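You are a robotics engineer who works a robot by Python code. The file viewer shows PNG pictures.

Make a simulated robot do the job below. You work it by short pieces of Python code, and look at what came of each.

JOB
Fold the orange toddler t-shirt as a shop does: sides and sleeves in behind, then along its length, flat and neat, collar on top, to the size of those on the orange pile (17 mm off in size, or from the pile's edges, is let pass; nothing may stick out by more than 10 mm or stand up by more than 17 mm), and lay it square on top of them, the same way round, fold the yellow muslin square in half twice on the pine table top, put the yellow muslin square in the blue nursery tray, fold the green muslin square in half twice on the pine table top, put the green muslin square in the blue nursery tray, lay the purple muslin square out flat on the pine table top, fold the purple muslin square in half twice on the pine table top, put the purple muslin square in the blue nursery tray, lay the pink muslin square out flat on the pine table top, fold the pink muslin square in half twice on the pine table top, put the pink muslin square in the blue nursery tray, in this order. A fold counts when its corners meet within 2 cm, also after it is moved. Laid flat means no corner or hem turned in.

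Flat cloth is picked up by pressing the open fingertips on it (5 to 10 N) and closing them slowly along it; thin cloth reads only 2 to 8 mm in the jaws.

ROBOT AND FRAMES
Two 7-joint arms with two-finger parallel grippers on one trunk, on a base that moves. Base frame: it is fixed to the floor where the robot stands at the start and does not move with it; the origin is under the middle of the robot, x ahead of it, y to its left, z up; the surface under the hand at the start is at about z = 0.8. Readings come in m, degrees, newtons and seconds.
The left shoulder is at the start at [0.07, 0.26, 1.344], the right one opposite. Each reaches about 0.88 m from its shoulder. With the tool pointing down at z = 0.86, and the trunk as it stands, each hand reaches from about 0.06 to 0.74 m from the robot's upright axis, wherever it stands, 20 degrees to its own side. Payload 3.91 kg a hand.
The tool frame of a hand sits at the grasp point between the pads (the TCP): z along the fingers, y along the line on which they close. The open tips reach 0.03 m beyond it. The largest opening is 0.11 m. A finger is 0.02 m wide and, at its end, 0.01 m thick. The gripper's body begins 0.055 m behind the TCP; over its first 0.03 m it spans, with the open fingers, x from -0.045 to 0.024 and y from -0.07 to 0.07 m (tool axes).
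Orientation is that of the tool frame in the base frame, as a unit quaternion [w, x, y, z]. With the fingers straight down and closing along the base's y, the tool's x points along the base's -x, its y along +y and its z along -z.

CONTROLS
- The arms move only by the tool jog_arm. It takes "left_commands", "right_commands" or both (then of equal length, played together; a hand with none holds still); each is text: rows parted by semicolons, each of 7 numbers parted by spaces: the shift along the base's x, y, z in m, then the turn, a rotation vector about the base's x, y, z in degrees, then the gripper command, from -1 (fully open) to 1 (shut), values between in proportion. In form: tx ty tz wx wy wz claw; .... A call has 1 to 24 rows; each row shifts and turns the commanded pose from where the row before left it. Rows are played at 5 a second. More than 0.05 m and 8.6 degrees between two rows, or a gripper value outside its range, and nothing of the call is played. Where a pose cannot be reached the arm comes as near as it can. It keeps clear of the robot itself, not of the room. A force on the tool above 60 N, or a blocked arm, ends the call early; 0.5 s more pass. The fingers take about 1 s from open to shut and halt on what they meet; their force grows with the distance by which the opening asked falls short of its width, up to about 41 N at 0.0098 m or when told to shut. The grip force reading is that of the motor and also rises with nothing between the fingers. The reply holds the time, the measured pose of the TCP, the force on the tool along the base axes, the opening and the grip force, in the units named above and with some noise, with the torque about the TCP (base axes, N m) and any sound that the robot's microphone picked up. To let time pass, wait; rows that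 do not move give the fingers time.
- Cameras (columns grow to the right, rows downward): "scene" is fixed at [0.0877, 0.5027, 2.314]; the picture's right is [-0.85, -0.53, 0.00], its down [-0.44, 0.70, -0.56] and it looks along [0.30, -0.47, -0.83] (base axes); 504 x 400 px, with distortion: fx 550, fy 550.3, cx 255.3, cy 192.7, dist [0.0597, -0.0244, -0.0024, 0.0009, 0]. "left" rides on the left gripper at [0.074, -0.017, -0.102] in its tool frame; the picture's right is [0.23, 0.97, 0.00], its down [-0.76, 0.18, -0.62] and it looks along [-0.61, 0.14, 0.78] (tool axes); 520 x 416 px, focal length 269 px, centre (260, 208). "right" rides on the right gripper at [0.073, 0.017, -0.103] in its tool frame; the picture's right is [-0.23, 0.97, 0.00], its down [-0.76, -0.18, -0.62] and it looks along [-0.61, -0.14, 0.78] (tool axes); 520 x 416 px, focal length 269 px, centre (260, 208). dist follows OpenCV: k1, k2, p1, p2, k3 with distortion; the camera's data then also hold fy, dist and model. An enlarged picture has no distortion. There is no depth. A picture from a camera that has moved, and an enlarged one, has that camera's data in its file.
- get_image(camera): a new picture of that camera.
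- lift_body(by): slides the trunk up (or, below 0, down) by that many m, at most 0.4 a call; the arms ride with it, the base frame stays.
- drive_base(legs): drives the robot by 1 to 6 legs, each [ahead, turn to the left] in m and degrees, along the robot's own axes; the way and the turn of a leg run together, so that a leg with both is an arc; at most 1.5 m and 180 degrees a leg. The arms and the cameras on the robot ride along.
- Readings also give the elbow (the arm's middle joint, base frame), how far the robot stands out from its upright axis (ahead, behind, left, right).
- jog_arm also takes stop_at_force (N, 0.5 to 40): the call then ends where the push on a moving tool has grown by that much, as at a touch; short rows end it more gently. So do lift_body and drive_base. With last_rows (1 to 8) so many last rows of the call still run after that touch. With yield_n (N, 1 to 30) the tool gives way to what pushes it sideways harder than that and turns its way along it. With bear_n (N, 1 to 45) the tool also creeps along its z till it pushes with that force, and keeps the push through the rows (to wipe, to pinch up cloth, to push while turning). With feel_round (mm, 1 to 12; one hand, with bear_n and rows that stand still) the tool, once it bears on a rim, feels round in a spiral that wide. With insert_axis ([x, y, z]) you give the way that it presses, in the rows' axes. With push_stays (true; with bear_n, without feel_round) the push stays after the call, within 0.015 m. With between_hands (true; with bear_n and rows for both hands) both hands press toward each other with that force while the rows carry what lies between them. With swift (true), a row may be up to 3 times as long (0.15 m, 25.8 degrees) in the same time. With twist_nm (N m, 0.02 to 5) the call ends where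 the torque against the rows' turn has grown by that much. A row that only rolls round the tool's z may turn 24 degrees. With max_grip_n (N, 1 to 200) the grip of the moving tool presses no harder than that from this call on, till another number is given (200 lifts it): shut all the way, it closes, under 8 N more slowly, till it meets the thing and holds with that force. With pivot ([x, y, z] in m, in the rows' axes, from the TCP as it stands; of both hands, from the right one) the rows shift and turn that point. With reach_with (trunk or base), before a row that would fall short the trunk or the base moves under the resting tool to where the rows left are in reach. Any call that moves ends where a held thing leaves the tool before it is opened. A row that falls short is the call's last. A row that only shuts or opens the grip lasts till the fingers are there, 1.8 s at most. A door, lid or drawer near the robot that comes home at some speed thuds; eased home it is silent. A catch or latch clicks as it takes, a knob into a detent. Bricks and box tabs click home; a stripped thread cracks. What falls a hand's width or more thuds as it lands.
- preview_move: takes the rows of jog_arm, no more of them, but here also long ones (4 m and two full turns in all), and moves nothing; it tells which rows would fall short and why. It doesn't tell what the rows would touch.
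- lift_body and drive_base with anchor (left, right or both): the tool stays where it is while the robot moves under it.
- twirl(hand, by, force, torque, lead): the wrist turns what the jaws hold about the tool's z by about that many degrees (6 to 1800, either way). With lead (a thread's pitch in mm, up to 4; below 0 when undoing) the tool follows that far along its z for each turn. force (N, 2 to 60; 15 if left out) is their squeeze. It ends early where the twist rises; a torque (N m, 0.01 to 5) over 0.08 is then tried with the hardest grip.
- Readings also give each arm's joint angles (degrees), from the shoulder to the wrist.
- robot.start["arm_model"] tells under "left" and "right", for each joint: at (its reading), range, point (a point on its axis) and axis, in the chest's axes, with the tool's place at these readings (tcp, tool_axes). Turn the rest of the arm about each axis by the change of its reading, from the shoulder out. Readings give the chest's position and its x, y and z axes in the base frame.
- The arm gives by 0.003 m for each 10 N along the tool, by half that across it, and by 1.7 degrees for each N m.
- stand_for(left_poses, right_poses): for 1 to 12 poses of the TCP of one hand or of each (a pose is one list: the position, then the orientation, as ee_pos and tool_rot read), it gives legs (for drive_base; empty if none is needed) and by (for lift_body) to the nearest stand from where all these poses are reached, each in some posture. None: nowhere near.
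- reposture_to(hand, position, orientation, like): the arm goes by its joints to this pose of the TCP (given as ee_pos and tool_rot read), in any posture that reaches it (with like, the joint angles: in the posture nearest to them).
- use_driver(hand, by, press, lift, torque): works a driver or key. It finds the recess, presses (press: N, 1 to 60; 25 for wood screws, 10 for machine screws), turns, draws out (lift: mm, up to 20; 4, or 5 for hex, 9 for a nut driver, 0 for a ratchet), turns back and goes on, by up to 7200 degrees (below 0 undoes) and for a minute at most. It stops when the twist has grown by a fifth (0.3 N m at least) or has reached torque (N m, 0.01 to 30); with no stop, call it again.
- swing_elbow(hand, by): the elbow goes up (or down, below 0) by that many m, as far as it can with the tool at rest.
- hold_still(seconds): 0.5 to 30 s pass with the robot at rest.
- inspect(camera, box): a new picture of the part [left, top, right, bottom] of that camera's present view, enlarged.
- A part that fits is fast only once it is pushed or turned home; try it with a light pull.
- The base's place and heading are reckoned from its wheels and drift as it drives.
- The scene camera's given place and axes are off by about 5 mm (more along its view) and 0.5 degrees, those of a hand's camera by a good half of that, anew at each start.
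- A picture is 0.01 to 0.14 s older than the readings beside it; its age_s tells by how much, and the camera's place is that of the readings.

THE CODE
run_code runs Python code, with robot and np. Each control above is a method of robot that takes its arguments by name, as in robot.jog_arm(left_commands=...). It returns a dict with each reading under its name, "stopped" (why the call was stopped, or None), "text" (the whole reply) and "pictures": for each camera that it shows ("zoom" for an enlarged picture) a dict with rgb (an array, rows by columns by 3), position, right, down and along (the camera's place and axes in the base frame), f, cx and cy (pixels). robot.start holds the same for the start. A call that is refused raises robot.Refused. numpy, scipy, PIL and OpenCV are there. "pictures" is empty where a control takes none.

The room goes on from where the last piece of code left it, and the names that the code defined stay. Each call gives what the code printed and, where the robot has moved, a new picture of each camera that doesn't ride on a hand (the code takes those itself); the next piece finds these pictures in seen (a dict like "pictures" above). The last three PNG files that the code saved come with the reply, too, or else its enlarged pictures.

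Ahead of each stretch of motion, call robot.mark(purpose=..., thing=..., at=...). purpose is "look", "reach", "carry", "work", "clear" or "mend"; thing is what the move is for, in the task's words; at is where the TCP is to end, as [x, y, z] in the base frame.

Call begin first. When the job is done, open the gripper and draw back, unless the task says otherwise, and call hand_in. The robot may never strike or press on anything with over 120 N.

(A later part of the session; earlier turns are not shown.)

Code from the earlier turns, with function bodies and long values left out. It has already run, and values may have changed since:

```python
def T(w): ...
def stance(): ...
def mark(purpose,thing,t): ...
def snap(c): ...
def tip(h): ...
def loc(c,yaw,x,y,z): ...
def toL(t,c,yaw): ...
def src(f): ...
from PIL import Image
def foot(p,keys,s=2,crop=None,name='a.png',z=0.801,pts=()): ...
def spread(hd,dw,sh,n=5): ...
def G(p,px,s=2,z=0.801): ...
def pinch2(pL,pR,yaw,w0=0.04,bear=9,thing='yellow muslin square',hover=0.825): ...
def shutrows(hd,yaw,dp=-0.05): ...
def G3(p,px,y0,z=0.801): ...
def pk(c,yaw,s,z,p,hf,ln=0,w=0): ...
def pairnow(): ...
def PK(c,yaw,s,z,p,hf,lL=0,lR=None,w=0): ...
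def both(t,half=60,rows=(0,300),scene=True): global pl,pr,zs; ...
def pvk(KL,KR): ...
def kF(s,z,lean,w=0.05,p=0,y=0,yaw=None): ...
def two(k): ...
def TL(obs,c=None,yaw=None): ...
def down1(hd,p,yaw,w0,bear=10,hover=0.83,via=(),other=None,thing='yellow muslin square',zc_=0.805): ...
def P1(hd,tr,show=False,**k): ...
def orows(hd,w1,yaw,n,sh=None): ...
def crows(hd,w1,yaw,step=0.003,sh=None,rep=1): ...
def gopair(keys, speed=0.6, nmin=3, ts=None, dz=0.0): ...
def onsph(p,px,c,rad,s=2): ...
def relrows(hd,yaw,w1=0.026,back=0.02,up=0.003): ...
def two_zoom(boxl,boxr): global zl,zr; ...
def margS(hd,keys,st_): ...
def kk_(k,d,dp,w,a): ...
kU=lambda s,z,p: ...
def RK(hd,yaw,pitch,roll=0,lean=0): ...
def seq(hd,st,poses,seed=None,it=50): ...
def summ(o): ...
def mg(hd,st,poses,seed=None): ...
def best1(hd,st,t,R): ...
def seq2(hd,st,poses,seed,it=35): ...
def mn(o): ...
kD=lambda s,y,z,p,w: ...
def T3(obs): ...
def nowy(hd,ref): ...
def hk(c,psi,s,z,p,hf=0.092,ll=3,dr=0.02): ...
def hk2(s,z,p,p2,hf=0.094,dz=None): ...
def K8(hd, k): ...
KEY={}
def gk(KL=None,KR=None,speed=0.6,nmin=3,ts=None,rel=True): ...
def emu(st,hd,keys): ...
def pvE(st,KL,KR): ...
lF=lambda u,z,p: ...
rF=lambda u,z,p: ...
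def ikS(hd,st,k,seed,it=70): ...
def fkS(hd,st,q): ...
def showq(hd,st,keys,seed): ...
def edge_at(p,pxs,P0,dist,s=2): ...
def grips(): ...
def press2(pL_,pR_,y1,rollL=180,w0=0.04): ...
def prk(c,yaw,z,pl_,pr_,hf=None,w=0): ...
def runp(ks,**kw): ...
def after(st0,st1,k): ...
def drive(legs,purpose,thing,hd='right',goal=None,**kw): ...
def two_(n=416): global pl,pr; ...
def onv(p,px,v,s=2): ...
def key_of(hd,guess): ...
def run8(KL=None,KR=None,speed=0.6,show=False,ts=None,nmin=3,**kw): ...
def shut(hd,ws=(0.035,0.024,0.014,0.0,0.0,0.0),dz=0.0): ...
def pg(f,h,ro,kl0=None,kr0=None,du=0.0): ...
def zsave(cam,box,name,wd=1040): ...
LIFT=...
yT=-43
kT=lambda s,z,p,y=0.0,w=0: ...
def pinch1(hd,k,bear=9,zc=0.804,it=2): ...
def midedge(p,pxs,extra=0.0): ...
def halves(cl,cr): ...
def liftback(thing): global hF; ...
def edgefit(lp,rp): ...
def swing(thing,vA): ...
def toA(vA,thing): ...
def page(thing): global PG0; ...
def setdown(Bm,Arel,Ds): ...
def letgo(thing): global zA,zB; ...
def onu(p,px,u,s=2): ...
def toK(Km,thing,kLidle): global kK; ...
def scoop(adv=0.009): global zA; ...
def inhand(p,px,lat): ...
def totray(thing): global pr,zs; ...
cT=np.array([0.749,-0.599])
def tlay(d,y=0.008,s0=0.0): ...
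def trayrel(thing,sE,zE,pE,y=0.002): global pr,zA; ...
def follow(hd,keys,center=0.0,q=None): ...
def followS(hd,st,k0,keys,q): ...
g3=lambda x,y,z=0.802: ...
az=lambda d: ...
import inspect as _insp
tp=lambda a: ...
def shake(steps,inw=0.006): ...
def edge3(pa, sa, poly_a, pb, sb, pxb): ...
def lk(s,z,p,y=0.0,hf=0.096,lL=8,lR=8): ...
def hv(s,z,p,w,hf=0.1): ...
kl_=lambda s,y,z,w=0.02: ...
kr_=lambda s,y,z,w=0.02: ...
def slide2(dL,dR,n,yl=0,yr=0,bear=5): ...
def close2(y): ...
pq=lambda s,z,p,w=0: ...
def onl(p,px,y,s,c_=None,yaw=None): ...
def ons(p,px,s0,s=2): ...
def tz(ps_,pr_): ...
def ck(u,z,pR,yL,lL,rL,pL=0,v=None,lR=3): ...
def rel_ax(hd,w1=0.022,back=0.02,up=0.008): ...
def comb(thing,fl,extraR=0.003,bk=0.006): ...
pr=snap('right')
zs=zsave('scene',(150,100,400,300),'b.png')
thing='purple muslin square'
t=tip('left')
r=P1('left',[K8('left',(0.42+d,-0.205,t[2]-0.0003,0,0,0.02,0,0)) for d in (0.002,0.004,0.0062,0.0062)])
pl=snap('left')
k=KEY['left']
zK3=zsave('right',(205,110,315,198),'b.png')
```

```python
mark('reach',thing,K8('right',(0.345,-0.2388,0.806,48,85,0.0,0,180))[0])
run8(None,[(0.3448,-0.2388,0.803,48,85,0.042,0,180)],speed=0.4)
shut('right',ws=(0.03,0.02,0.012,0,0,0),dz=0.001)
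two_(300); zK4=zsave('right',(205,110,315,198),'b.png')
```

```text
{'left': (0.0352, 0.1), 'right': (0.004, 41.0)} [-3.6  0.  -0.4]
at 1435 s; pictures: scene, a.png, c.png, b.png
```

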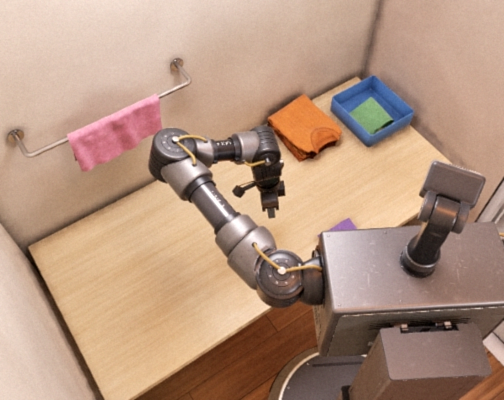

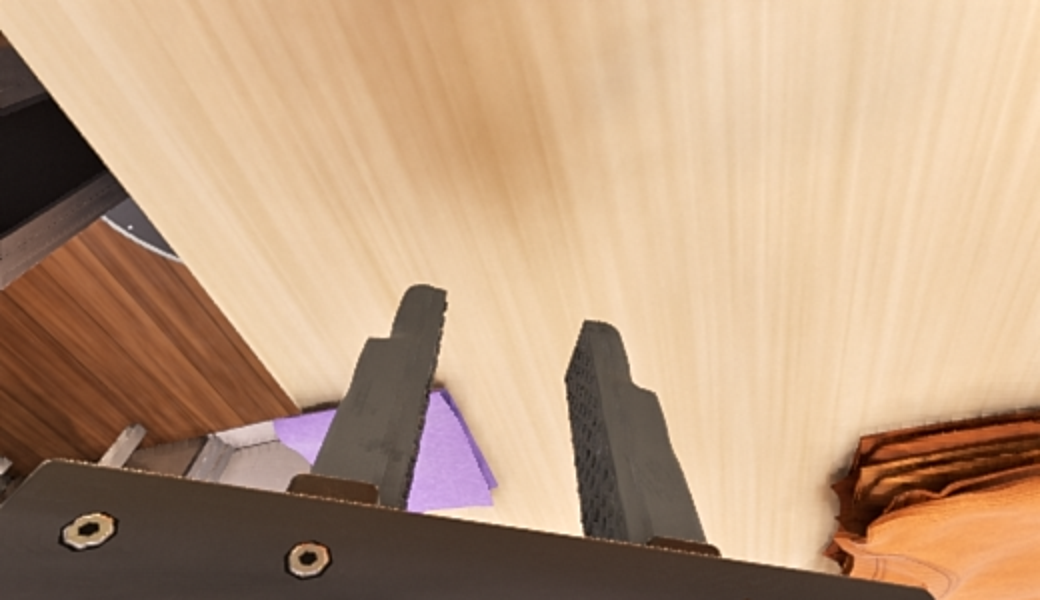

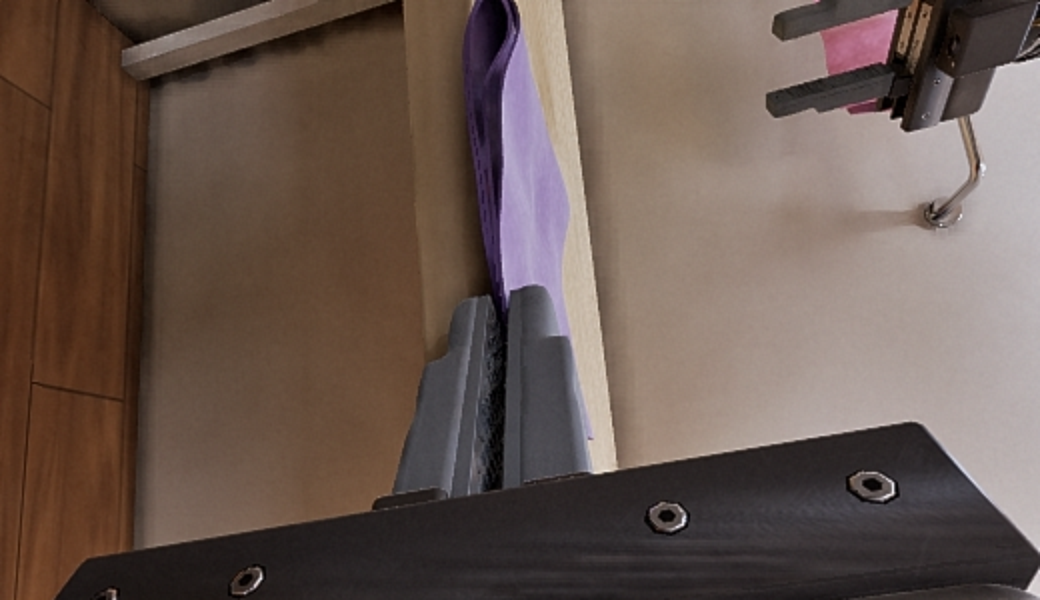

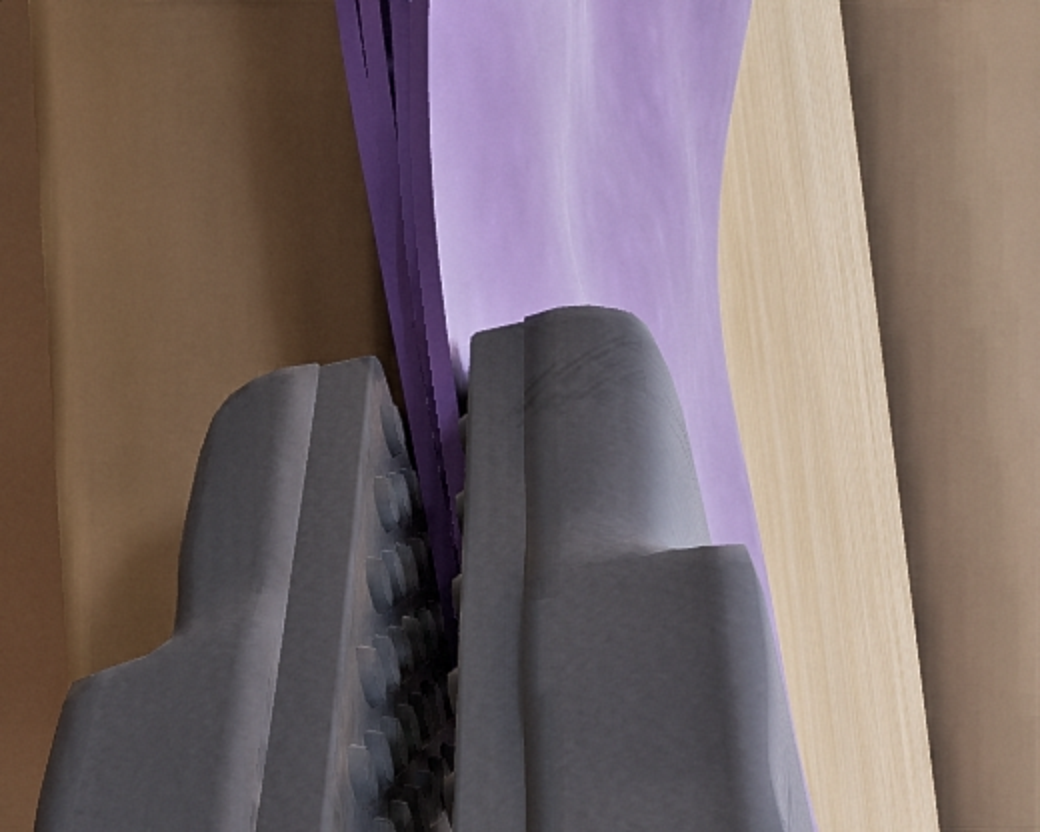

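```python
mark('carry',thing,np.array([0.39,-0.29,1.075]))
LIFT2=[(0.3445,-0.2388,0.828,49,79,0,0,180),(0.354,-0.233,0.88,54,62,0,0,180)]+LIFT[2:]
run8(None,LIFT2,speed=0.6,show=True)
two_(300); print(grips())
```

```text
t=1442.9 stance [  0.051  -0.005 -30.717   1.268]
  l p [ 0.551 -0.018  0.98 ] z [-0.05 -0.07 -1.  ] x [ 0.5   0.86 -0.09] w 0.0352 g 0.0 F [ 1.4 -0.7 -0.6] q [ 100   40 -111  123  -69    0   82] elb [0.62 0.22 1.31]
  r p [ 0.391 -0.293  1.075] z [ 0.03  0.09 -1.  ] x [-0.91 -0.42 -0.07] w 0.0038 g 40.5 F [-0.2  0.6 -0.2] q [ 111   15 -103  116  -69   14  137] elb [ 0.25 -0.5   1.39]
{'left': (0.0352, 0.0), 'right': (0.0038, 40.5)}
at 1443 s; pictures: scene, a.png, c.png
```

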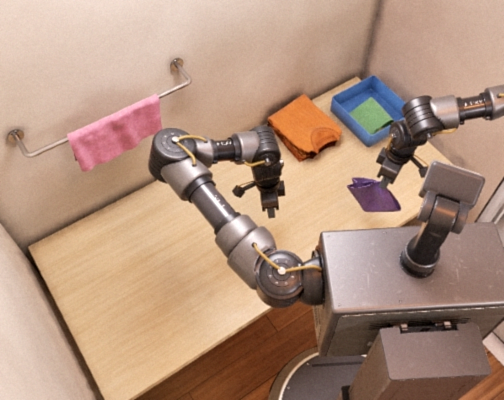

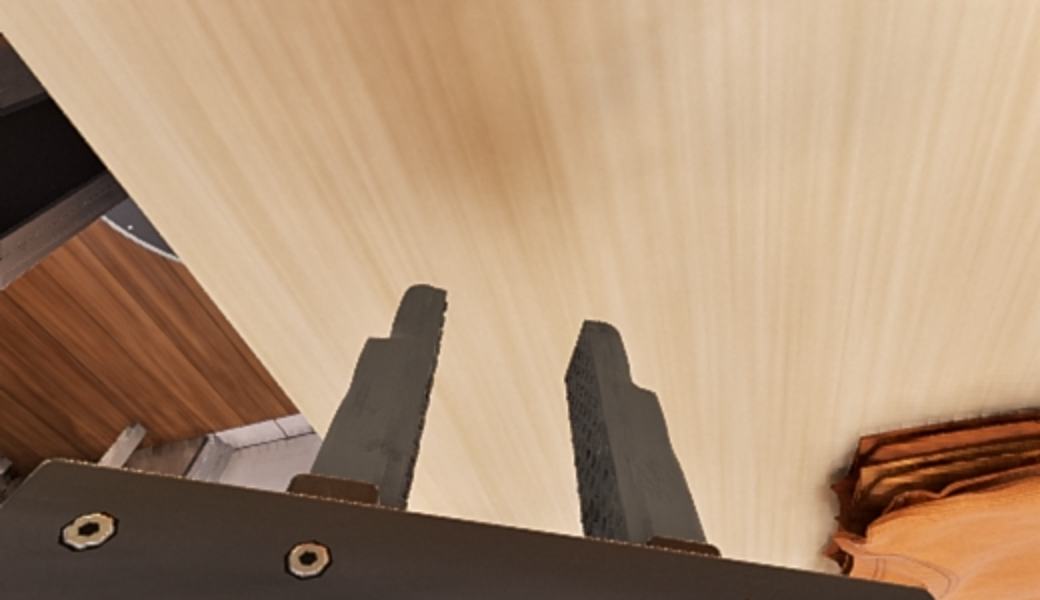

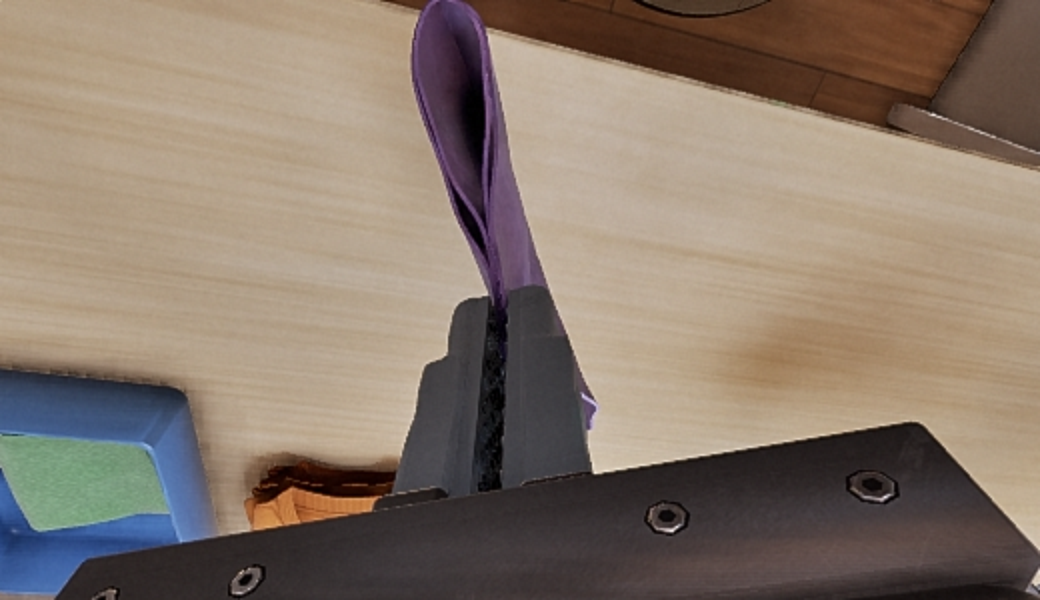

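```python
totray(thing); print(grips(),stance())
```

```text
t=1445.5 stance [ 0.193 -0.037  5.657  1.268]
  l p [0.603 0.249 0.979] z [ 0.01 -0.09 -1.  ] x [-0.11  0.99 -0.09] w 0.0352 g 0.1 F [ 1.5  0.4 -0.6] q [ 100   40 -111  123  -69    0   82] elb [0.52 0.48 1.31]
  r p [ 0.637 -0.068  1.076] z [-0.03  0.08 -1.  ] x [-0.48 -0.88 -0.06] w 0.0038 g 40.7 F [-0.2  0.5 -0.2] q [ 111   15 -103  116  -69   14  136] elb [ 0.64 -0.32  1.39]
None
t=1450.1 stance [ 0.192 -0.038  5.663  1.268]
  l p [0.602 0.248 0.979] z [ 0.01 -0.09 -1.  ] x [-0.11  0.99 -0.09] w 0.0352 g 0.0 F [ 1.4  0.4 -0.5] q [ 100   40 -111  123  -69    0   82] elb [0.52 0.48 1.31]
  r p [ 0.746 -0.587  1.078] z [ 0.28 -0.25 -0.93] x [-0.68 -0.74 -0.  ] w 0.0038 g 41.3 F [-0.3  0.2 -0.1] q [ 128   68 -132   98  -76   -9   74] elb [ 0.46 -0.62  1.35]
{'left': (0.0352, 0.0), 'right': (0.0038, 41.3)} (np.float64(0.19230121576476097), np.float64(-0.038294809248706804), np.float64(5.662893473144752), np.float64(1.2675))
at 1450 s; pictures: scene, c.png, b.png
```

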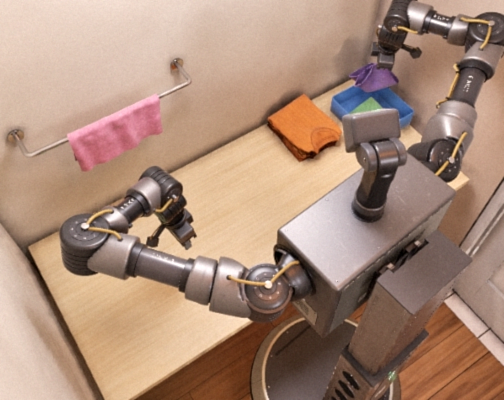

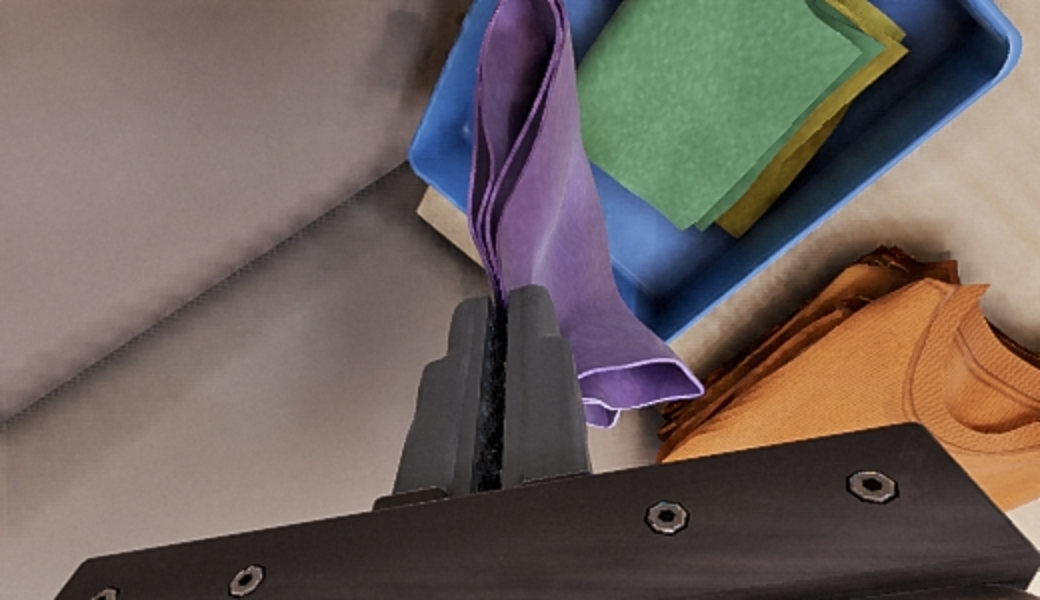

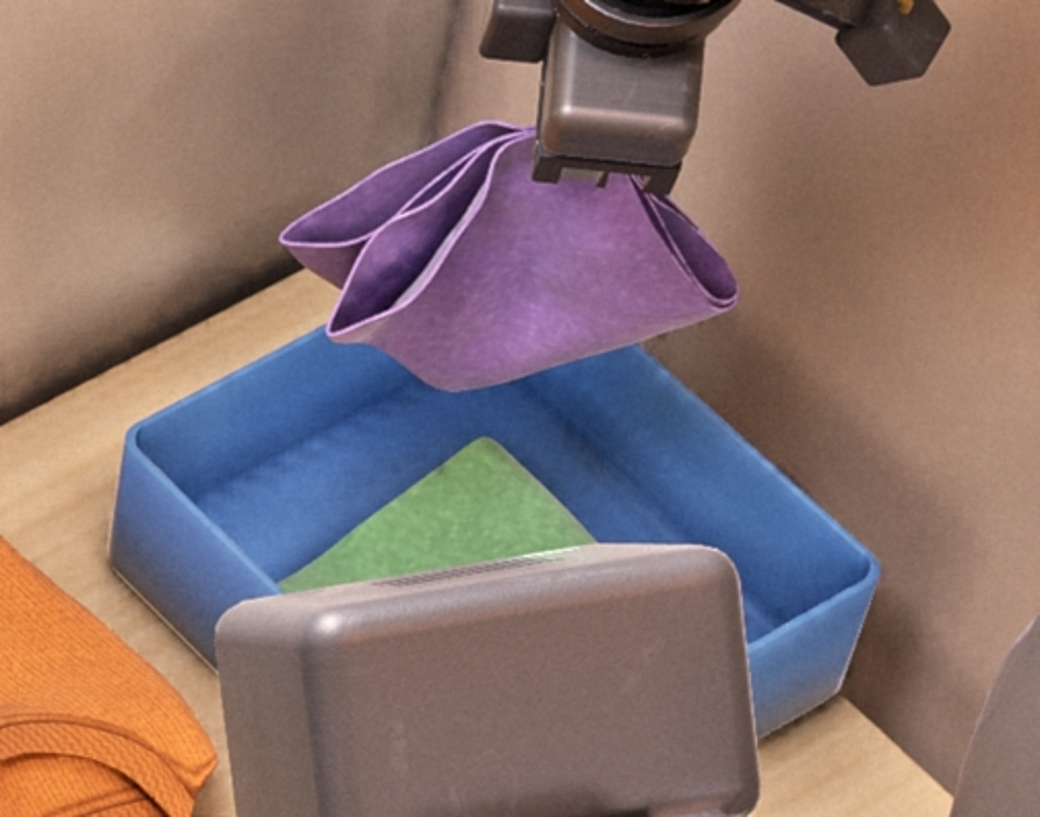

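```python
ss=1040/zs['rgb'].shape[1]
L_=lambda p: np.round(toL(p,cT,yT),3)
print('tips',L_(tip('right')))
for n_,a,b in (('near',(330,340),(703,392)),('far',(281,238),(608,427)),('right',(738,300),(530,0))):
    X,e=T3([(zs,a,ss),(pr,b,2)]); print(n_,L_(X),e)
for d_ in (0.15,0.16): print('tail',[L_(x) for x in np.atleast_2d(onsph(zs,(455,392),tip('right'),d_,ss))] if True else 0)
for n_,px,z in (('gK',(880,45),0.825),('gL',(683,229),0.825),('yL',(738,238),0.812)): print(n_,L_(G(pr,px,2,z)))
print('green tail',L_(G(zs,(485,436),ss,0.825)), L_(G(zs,(485,436),ss,0.835)))
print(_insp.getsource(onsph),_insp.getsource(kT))
```

```text
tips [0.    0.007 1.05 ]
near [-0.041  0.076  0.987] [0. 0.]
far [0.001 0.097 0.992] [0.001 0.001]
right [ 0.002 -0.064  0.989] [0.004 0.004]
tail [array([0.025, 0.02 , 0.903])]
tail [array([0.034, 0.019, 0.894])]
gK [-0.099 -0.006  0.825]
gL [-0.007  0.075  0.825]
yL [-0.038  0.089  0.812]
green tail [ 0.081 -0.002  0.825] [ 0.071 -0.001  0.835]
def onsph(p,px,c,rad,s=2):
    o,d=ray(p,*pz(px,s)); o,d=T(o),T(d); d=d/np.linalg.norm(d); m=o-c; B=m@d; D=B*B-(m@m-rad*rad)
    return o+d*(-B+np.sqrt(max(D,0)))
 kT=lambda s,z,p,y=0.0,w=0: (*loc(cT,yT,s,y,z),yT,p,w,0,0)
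at 1450 s; pictures: none, as the robot has not moved
```

```python
ks=tlay(0.031,y=0.0,s0=-0.008)
ys=(-0.003,-0.005,-0.005,-0.006,-0.008,-0.010)
ks=[kT(toL(k[:3],cT,yT)[0],k[2],k[4],y) for k,y in zip(ks,ys)]
run8(None,ks,speed=0.4,show=True)
pr=snap('right'); Image.fromarray(pr['rgb'][:300]).resize((1040,600),Image.BICUBIC).save('c.png'); zs=zsave('scene',(320,50,430,138),'b.png')
```

```text
t=1454.5 stance [ 0.192 -0.038  5.663  1.269]
  l p [0.602 0.248 0.979] z [ 0.01 -0.09 -1.  ] x [-0.11  0.99 -0.09] w 0.0352 g 0.0 F [ 1.5  0.4 -0.5] q [ 100   40 -111  123  -69   -1   82] elb [0.52 0.48 1.31]
  r p [ 0.685 -0.553  0.932] z [ 0.43 -0.4  -0.81] x [-0.69 -0.73  0.  ] w 0.0038 g 41.3 F [-0.3  0.3 -0.2] q [  96   73 -123  116  -64  -46   90] elb [ 0.46 -0.63  1.27]
at 1455 s; pictures: scene, c.png, b.png
```

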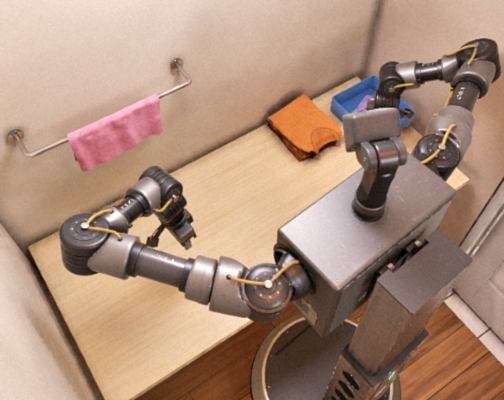

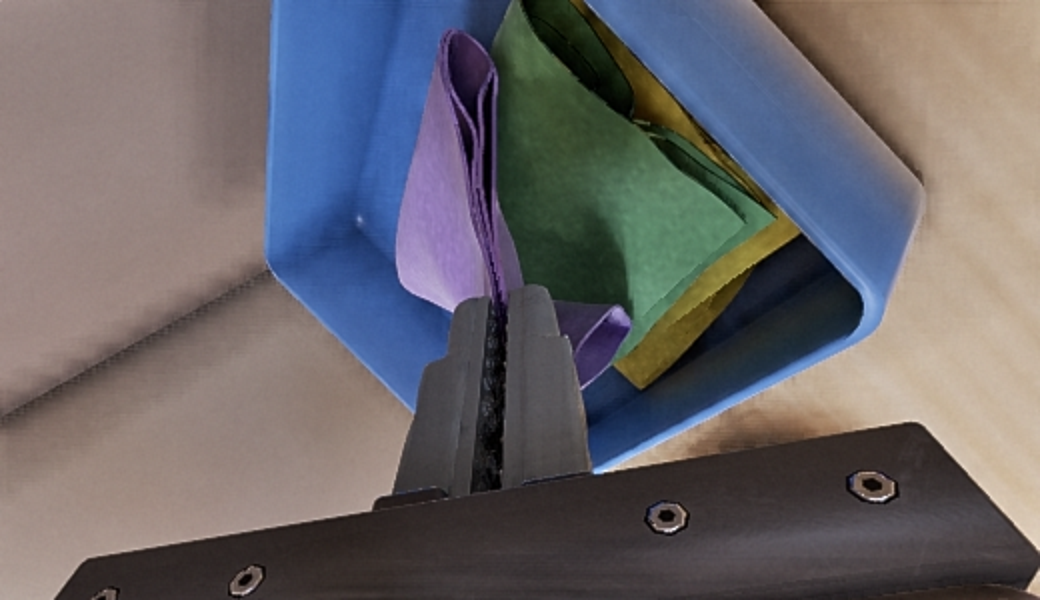

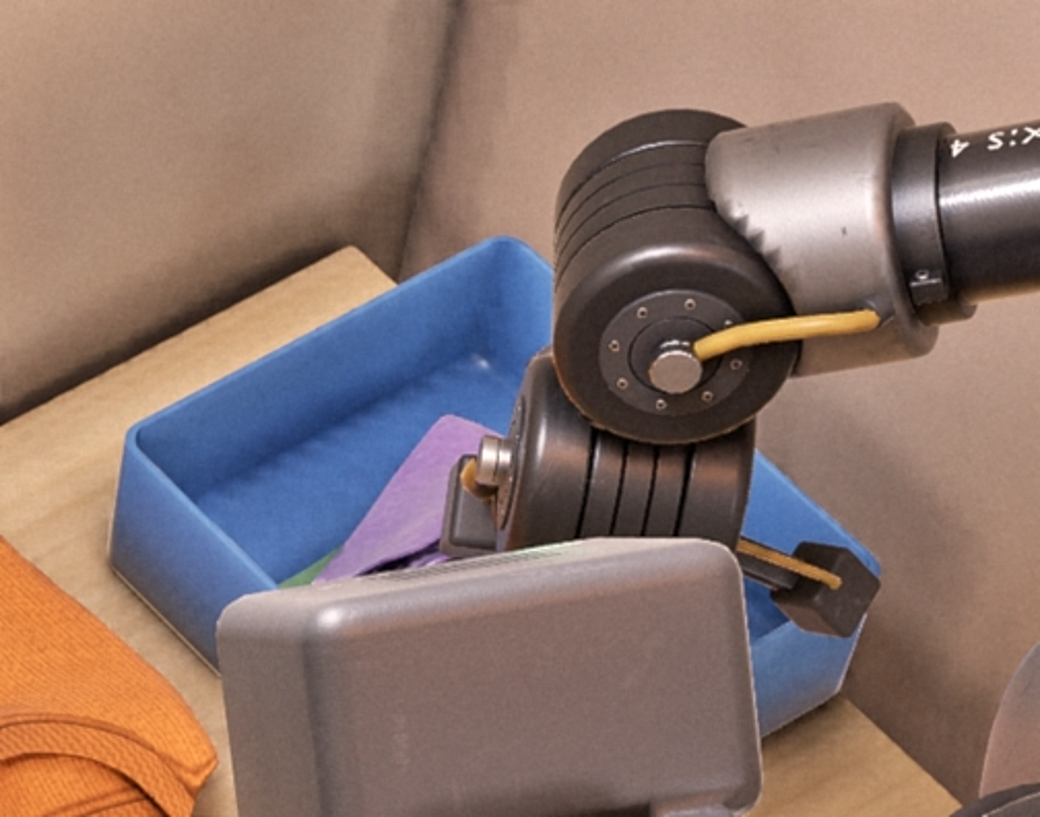

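```python
zc=zsave('right',(250,120,350,200),'a.png'); ss=1040/zs['rgb'].shape[1]
t=tip('right'); print(L_(t))
for rad in (0.095,0.105,0.112): print(rad,L_(onsph(pr,(630,322),t,rad,2)),L_(onsph(pr,(615,305),t,rad,2)))
for z in (0.82,0.83,0.84): print(z,L_(G(pr,(630,322),2,z)),L_(G(zs,(443,415),ss,z)),L_(G(pr,(398,278),2,z)))
print(L_(T3([(zs,(443,415),ss),(pr,(400,282),2)])[0]),T3([(zs,(443,415),ss),(pr,(400,282),2)])[1])
print(L_(T(pr['position'])))
zs2=zsave('scene',(335,85,385,125),'b.png')
```

```text
[-0.06  -0.01   0.908]
0.095 [-0.049  0.038  0.826] [-0.041  0.032  0.824]
0.105 [-0.044  0.044  0.819] [-0.036  0.037  0.817]
0.112 [-0.041  0.047  0.813] [-0.033  0.04   0.811]
0.82 [-0.045  0.043  0.82 ] [0.095 0.014 0.82 ] [0.106 0.033 0.82 ]
0.83 [-0.051  0.036  0.83 ] [0.085 0.015 0.83 ] [0.092 0.027 0.83 ]
0.84 [-0.057  0.029  0.84 ] [0.075 0.016 0.84 ] [0.077 0.021 0.84 ]
[0.066 0.018 0.848] [0.001 0.001]
[-0.153 -0.079  1.003]
at 1455 s; pictures: a.png, b.png
```

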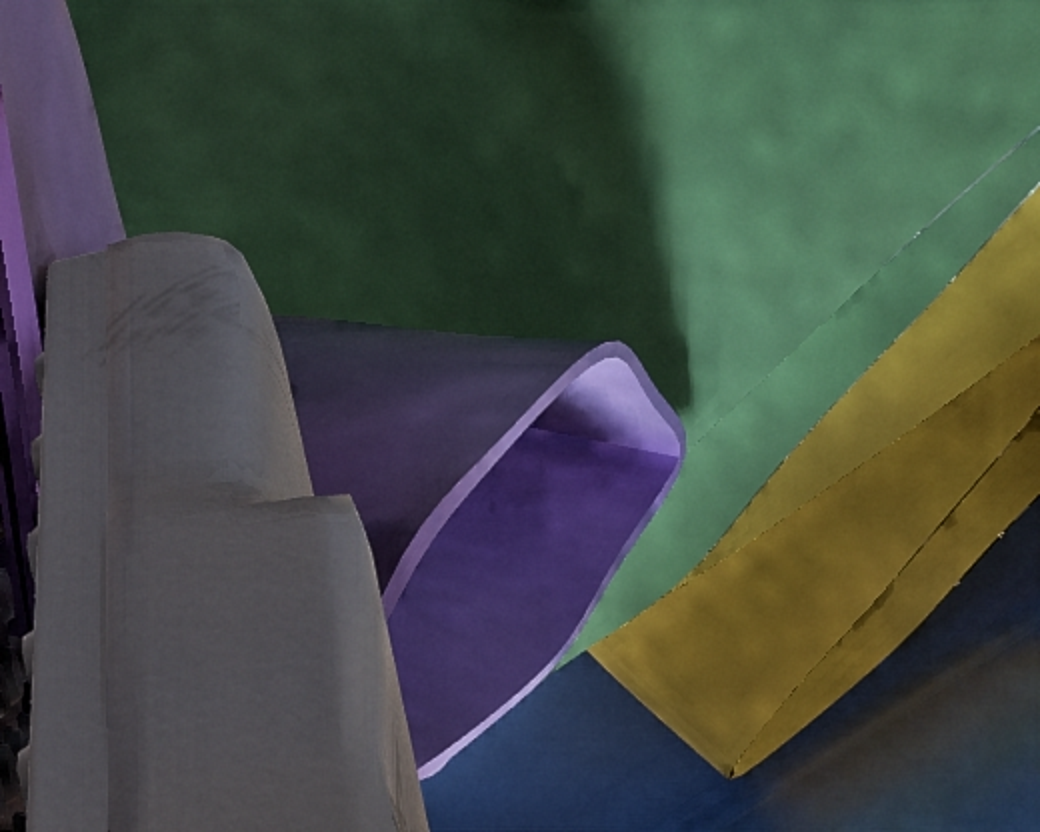

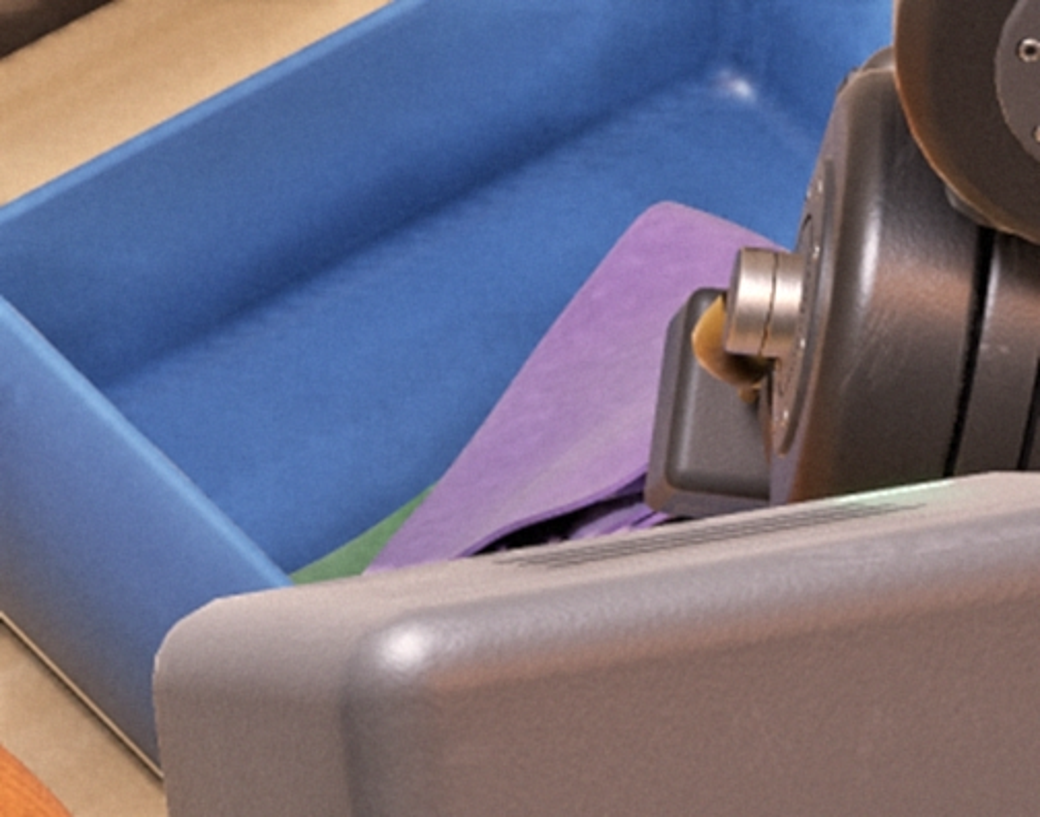

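```python
mark('mend',thing,loc(cT,yT,-0.06,0.05,0.945))
ks=[kT(-0.046,-0.009,0,0)]
ks=[kT(-0.046,0.932,36,-0.008),kT(-0.03,0.951,35,0.012),kT(-0.028,0.948,34,0.044),kT(-0.043,0.925,34,0.056)]
run8(None,ks,speed=0.4,show=True)
pr=snap('right'); Image.fromarray(pr['rgb'][:300]).resize((1040,600),Image.BICUBIC).save('c.png'); zs=zsave('scene',(320,50,430,138),'b.png'); zc=zsave('right',(230,100,380,220),'a.png')
```

```text
t=1457.0 stance [ 0.192 -0.038  5.663  1.269]
  l p [0.602 0.248 0.979] z [ 0.01 -0.09 -1.  ] x [-0.11  0.99 -0.09] w 0.0352 g 0.1 F [ 1.5  0.3 -0.5] q [ 100   40 -111  123  -69   -1   82] elb [0.52 0.48 1.31]
  r p [ 0.743 -0.517  0.95 ] z [ 0.41 -0.38 -0.83] x [-0.68 -0.73 -0.01] w 0.0038 g 41.4 F [-0.3 -0.  -0.1] q [  96   63 -118  109  -70  -39   94] elb [ 0.51 -0.6   1.27]
at 1457 s; pictures: scene, c.png, b.png, a.png
```

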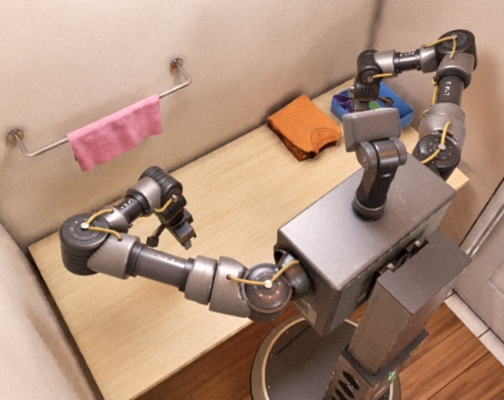

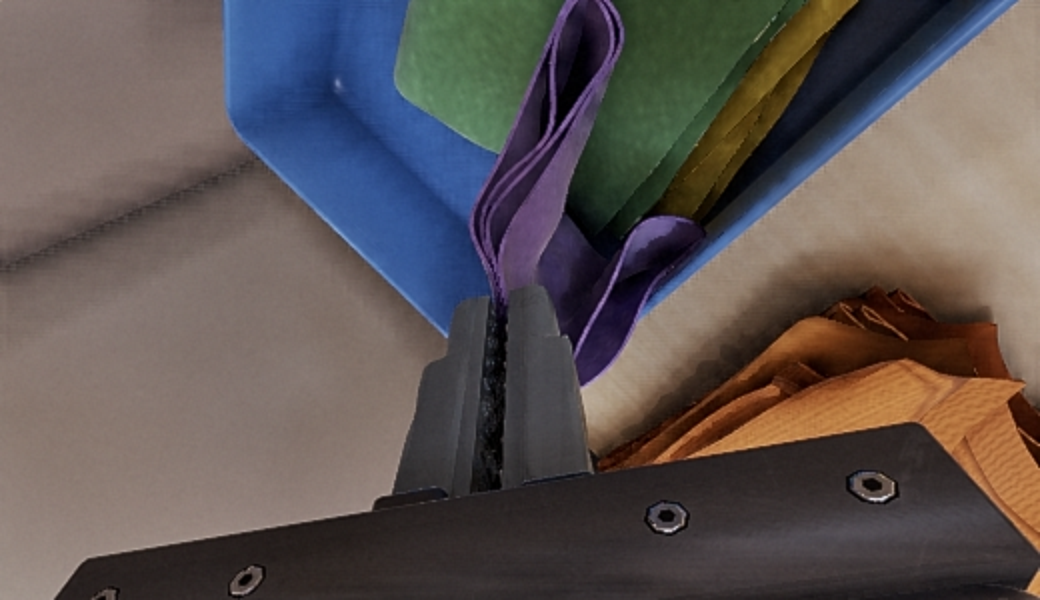

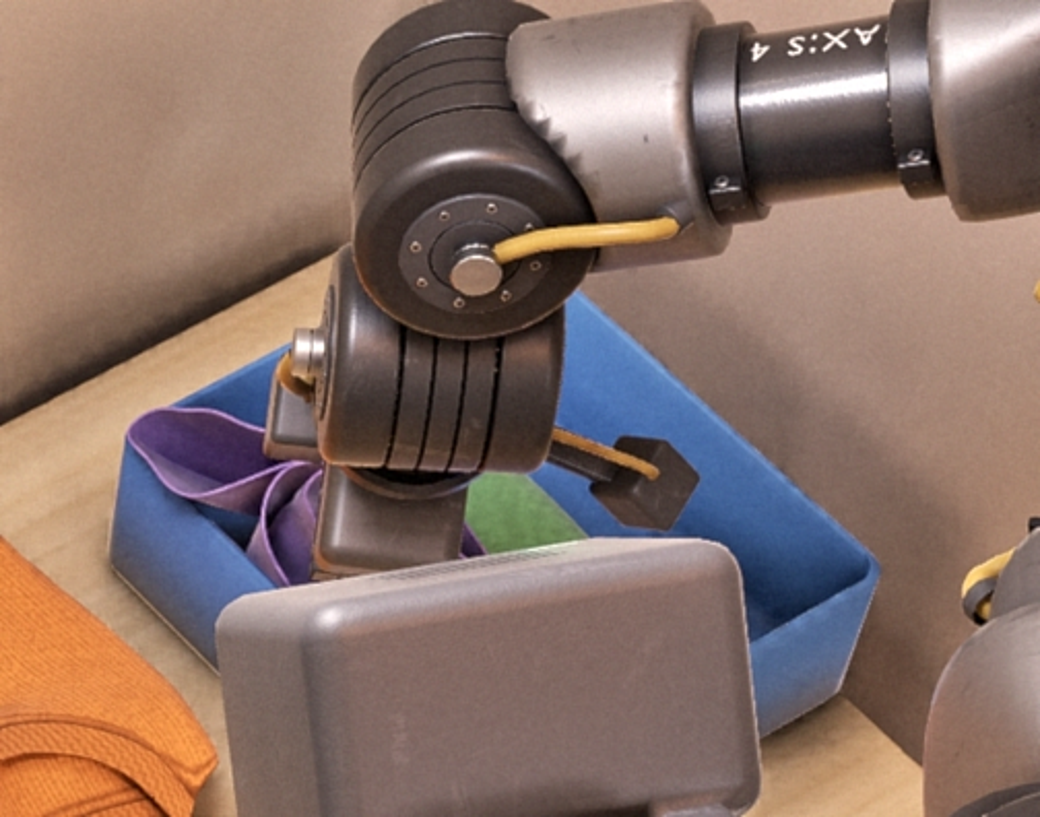

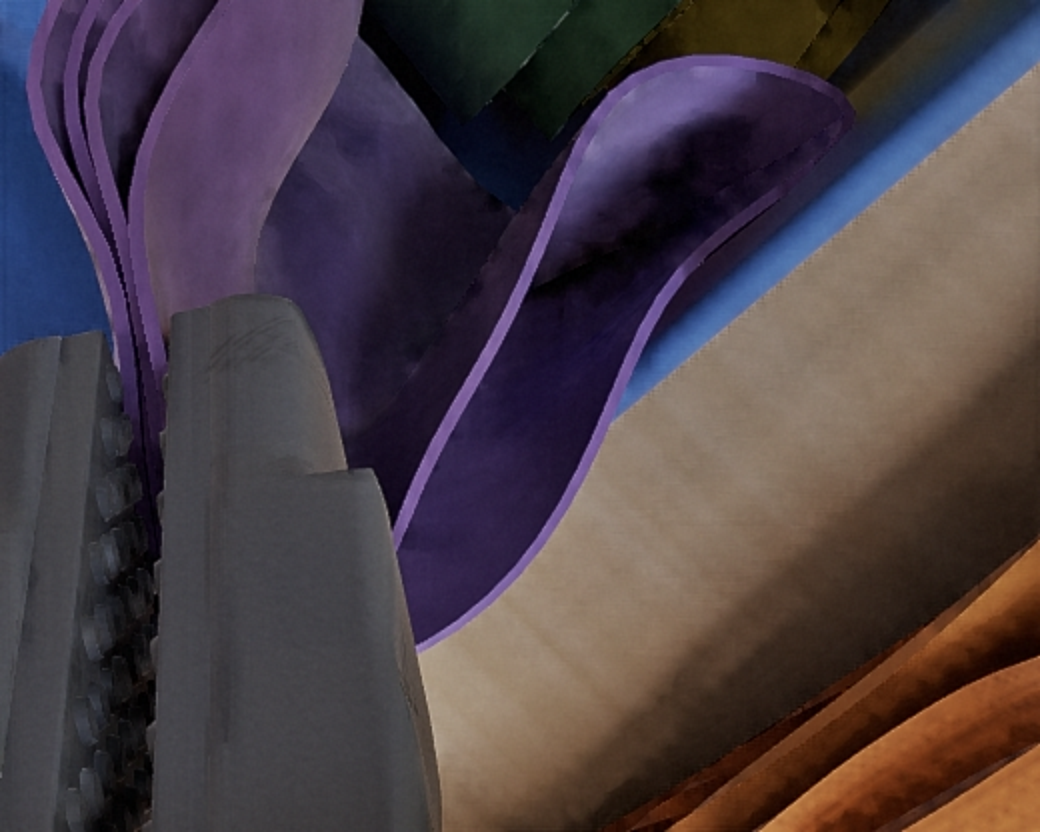

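```python
ss=1040/zs['rgb'].shape[1]
print('rim',[L_(G(zs,x,ss,0.875)) for x in ((130,430),(505,238),(878,570))],[L_(G(pr,x,2,0.875)) for x in ((230,125),(1020,0),(700,245))],'floor corner',L_(G(pr,(338,88),2,0.804)))
print('green',[L_(G(pr,x,2,z)) for x,z in (((396,90),0.835),((598,238),0.822),((614,240),0.816))])
mark('mend',thing,loc(cT,yT,0.0,0.015,1.05))
run8(None,[kT(-0.03,0.965,26,0.042),kT(-0.005,1.005,14,0.022),kT(0.02,1.02,4,0.012)],speed=0.45,show=True)
pr=snap('right'); Image.fromarray(pr['rgb'][:300]).resize((1040,600),Image.BICUBIC).save('c.png'); zs=zsave('scene',(320,50,430,138),'b.png')
```

```text
rim [array([0.014, 0.139, 0.875]), array([0.14 , 0.001, 0.875]), array([-0.014, -0.144,  0.875])] [array([0.137, 0.003, 0.875]), array([-0.136,  0.008,  0.875]), array([-0.078,  0.055,  0.875])] floor corner [0.143 0.005 0.804]
green [array([0.067, 0.007, 0.835]), array([-0.013,  0.078,  0.822]), array([-0.017,  0.081,  0.816])]
t=1460.2 stance [ 0.192 -0.039  5.663  1.267]
  l p [0.602 0.248 0.979] z [ 0.01 -0.09 -1.  ] x [-0.11  0.99 -0.09] w 0.0352 g 0.1 F [ 1.4  0.3 -0.5] q [ 100   40 -111  123  -69    0   82] elb [0.52 0.48 1.31]
  r p [ 0.771 -0.603  1.051] z [ 0.04 -0.05 -1.  ] x [-0.68 -0.74  0.01] w 0.0038 g 40.9 F [-0.4  0.4 -0.4] q [ 114   59 -126   67  -79   14   55] elb [ 0.52 -0.58  1.34]
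at 1461 s; pictures: scene, c.png, b.png
```

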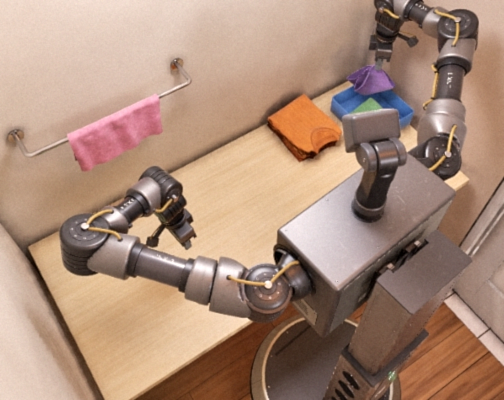

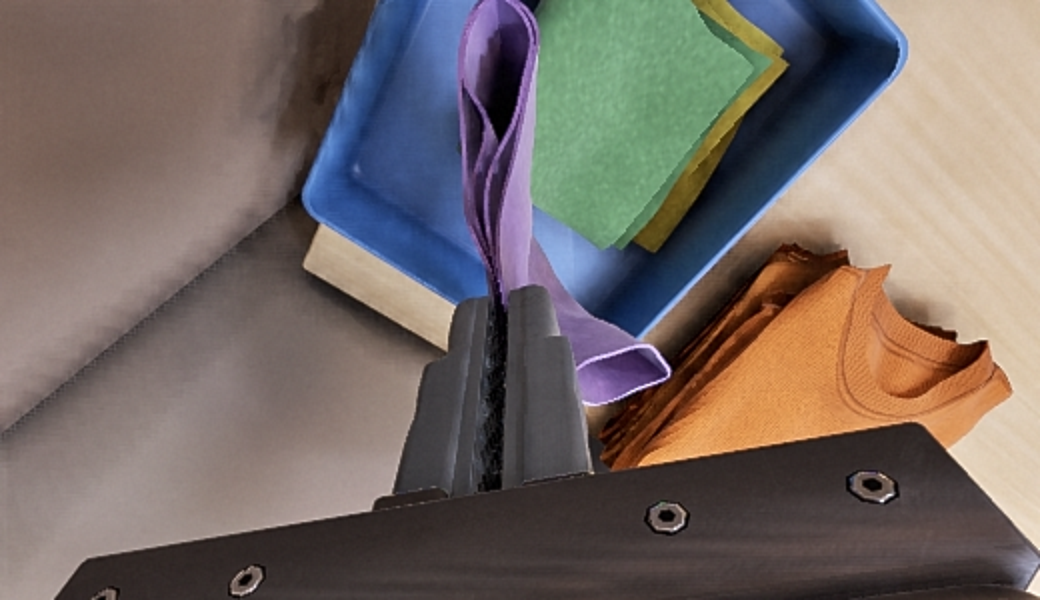

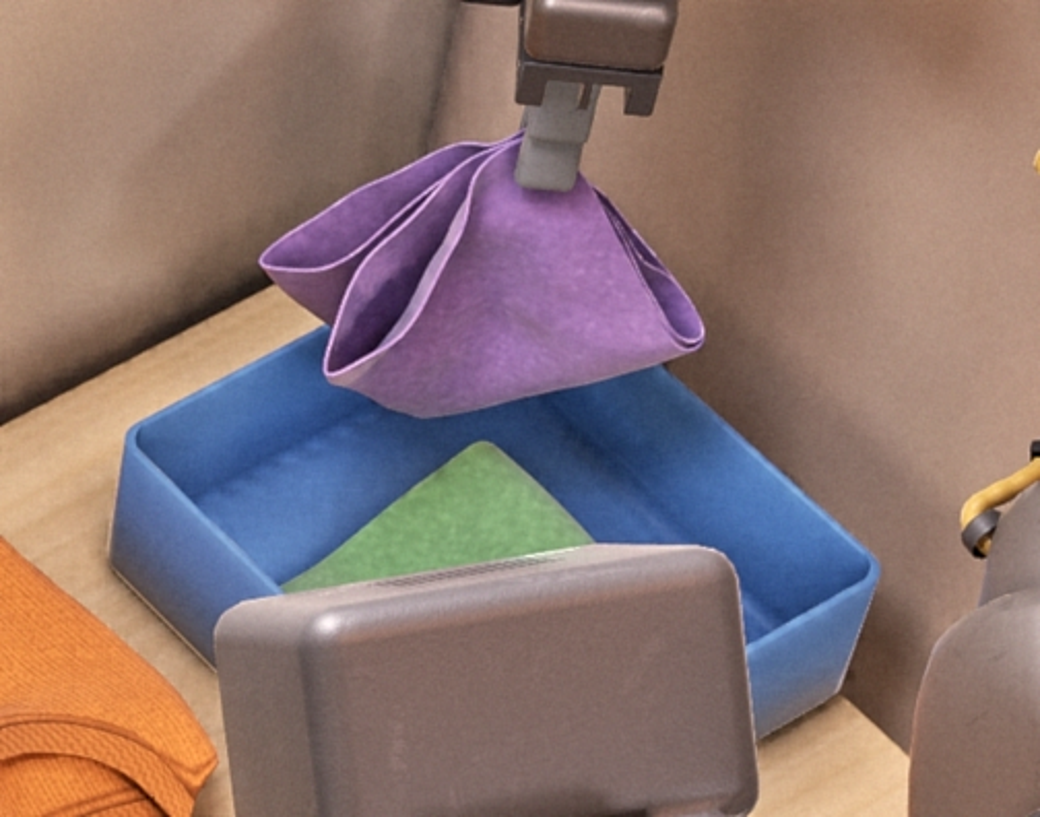

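```python
mark('carry',thing,np.array([0.745,-0.52,0.935]))
ks=[(0.785,-0.61,1.012,-56,20,0,0,0),(0.782,-0.603,0.984,-68,31,0,0,0),(0.77,-0.578,0.966,-70,35,0,0,0),(0.758,-0.553,0.939,-71,36,0,0,0),(0.747,-0.536,0.911,-71,36,0,0,0)]
fin=[(0.724,-0.537,0.89,-60,34,0,0,0),(0.70,-0.543,0.868,-49,27,0,0,0),kT(-0.078,0.853,20,-0.005)]
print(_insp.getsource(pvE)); print(pvE(None,ks+fin))
```

```text
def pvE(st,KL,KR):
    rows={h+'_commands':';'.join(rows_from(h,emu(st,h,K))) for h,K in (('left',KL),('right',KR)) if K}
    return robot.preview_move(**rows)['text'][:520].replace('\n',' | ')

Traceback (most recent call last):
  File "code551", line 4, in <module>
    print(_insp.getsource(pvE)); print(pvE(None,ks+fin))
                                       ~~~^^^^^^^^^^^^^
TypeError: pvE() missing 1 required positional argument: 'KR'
at 1461 s; pictures: none, as the robot has not moved
```

```python
print(pvE(stance(),None,ks+fin))
```

```text
every row is in reach
at 1461 s; pictures: scene
```

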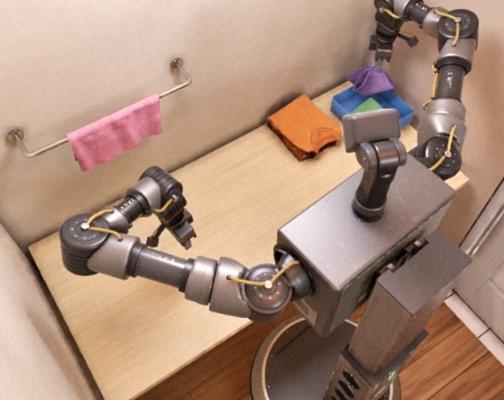

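```python
follow('right',ks+fin)
```

```text
0 [ 0.772 -0.604  1.051] [ 114.   60. -125.   69.  -79.   12.   57.] elb [ 0.52  -0.582  1.339] e0.000
4 [ 0.779 -0.604  1.045] [ 114.   62. -124.   79.  -76.   -1.   72.] elb [ 0.508 -0.592  1.335] e0.000
8 [ 0.777 -0.592  1.017] [ 110.   59. -125.   88.  -77.  -18.  100.] elb [ 0.529 -0.578  1.324] e0.000
12 [ 0.757 -0.546  0.976] [ 103.   52. -127.   96.  -81.  -26.  123.] elb [ 0.565 -0.547  1.306] e0.000
16 [ 0.733 -0.52   0.927] [  97.   50. -128.  101.  -79.  -30.  130.] elb [ 0.576 -0.537  1.28 ] e0.000
20 [ 0.699 -0.528  0.902] [  97.   62. -129.  109.  -65.  -37.  106.] elb [ 0.519 -0.591  1.271] e0.000
24 [ 0.683 -0.54   0.884] [  96.   69. -129.  107.  -55.  -29.   85.] elb [ 0.48  -0.618  1.266] e0.000
25 [ 0.681 -0.542  0.881] [  96.   70. -129.  106.  -54.  -27.   82.] elb [ 0.476 -0.62   1.265] e0.000
at 1461 s; pictures: none, as the robot has not moved
```

```python
run8(None,ks,speed=0.4,show=True)
pr=snap('right'); Image.fromarray(pr['rgb'][:300]).resize((1040,600),Image.BICUBIC).save('c.png'); zs=zsave('scene',(320,50,430,138),'b.png'); zc=zsave('right',(200,80,380,224),'a.png')
```

```text
t=1468.7 stance [ 0.192 -0.038  5.663  1.268]
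  l p [0.602 0.248 0.979] z [ 0.01 -0.09 -1.  ] x [-0.11  0.99 -0.09] w 0.0352 g 0.0 F [ 1.5  0.3 -0.5] q [ 100   40 -111  123  -69    0   82] elb [0.52 0.48 1.31]
  r p [ 0.742 -0.519  0.935] z [ 0.19 -0.55 -0.81] x [-0.95 -0.32 -0.  ] w 0.0038 g 41.0 F [-0.2  0.2  0. ] q [  99   48 -131   99  -78  -27  132] elb [ 0.58 -0.53  1.29]
at 1469 s; pictures: scene, c.png, b.png, a.png
```

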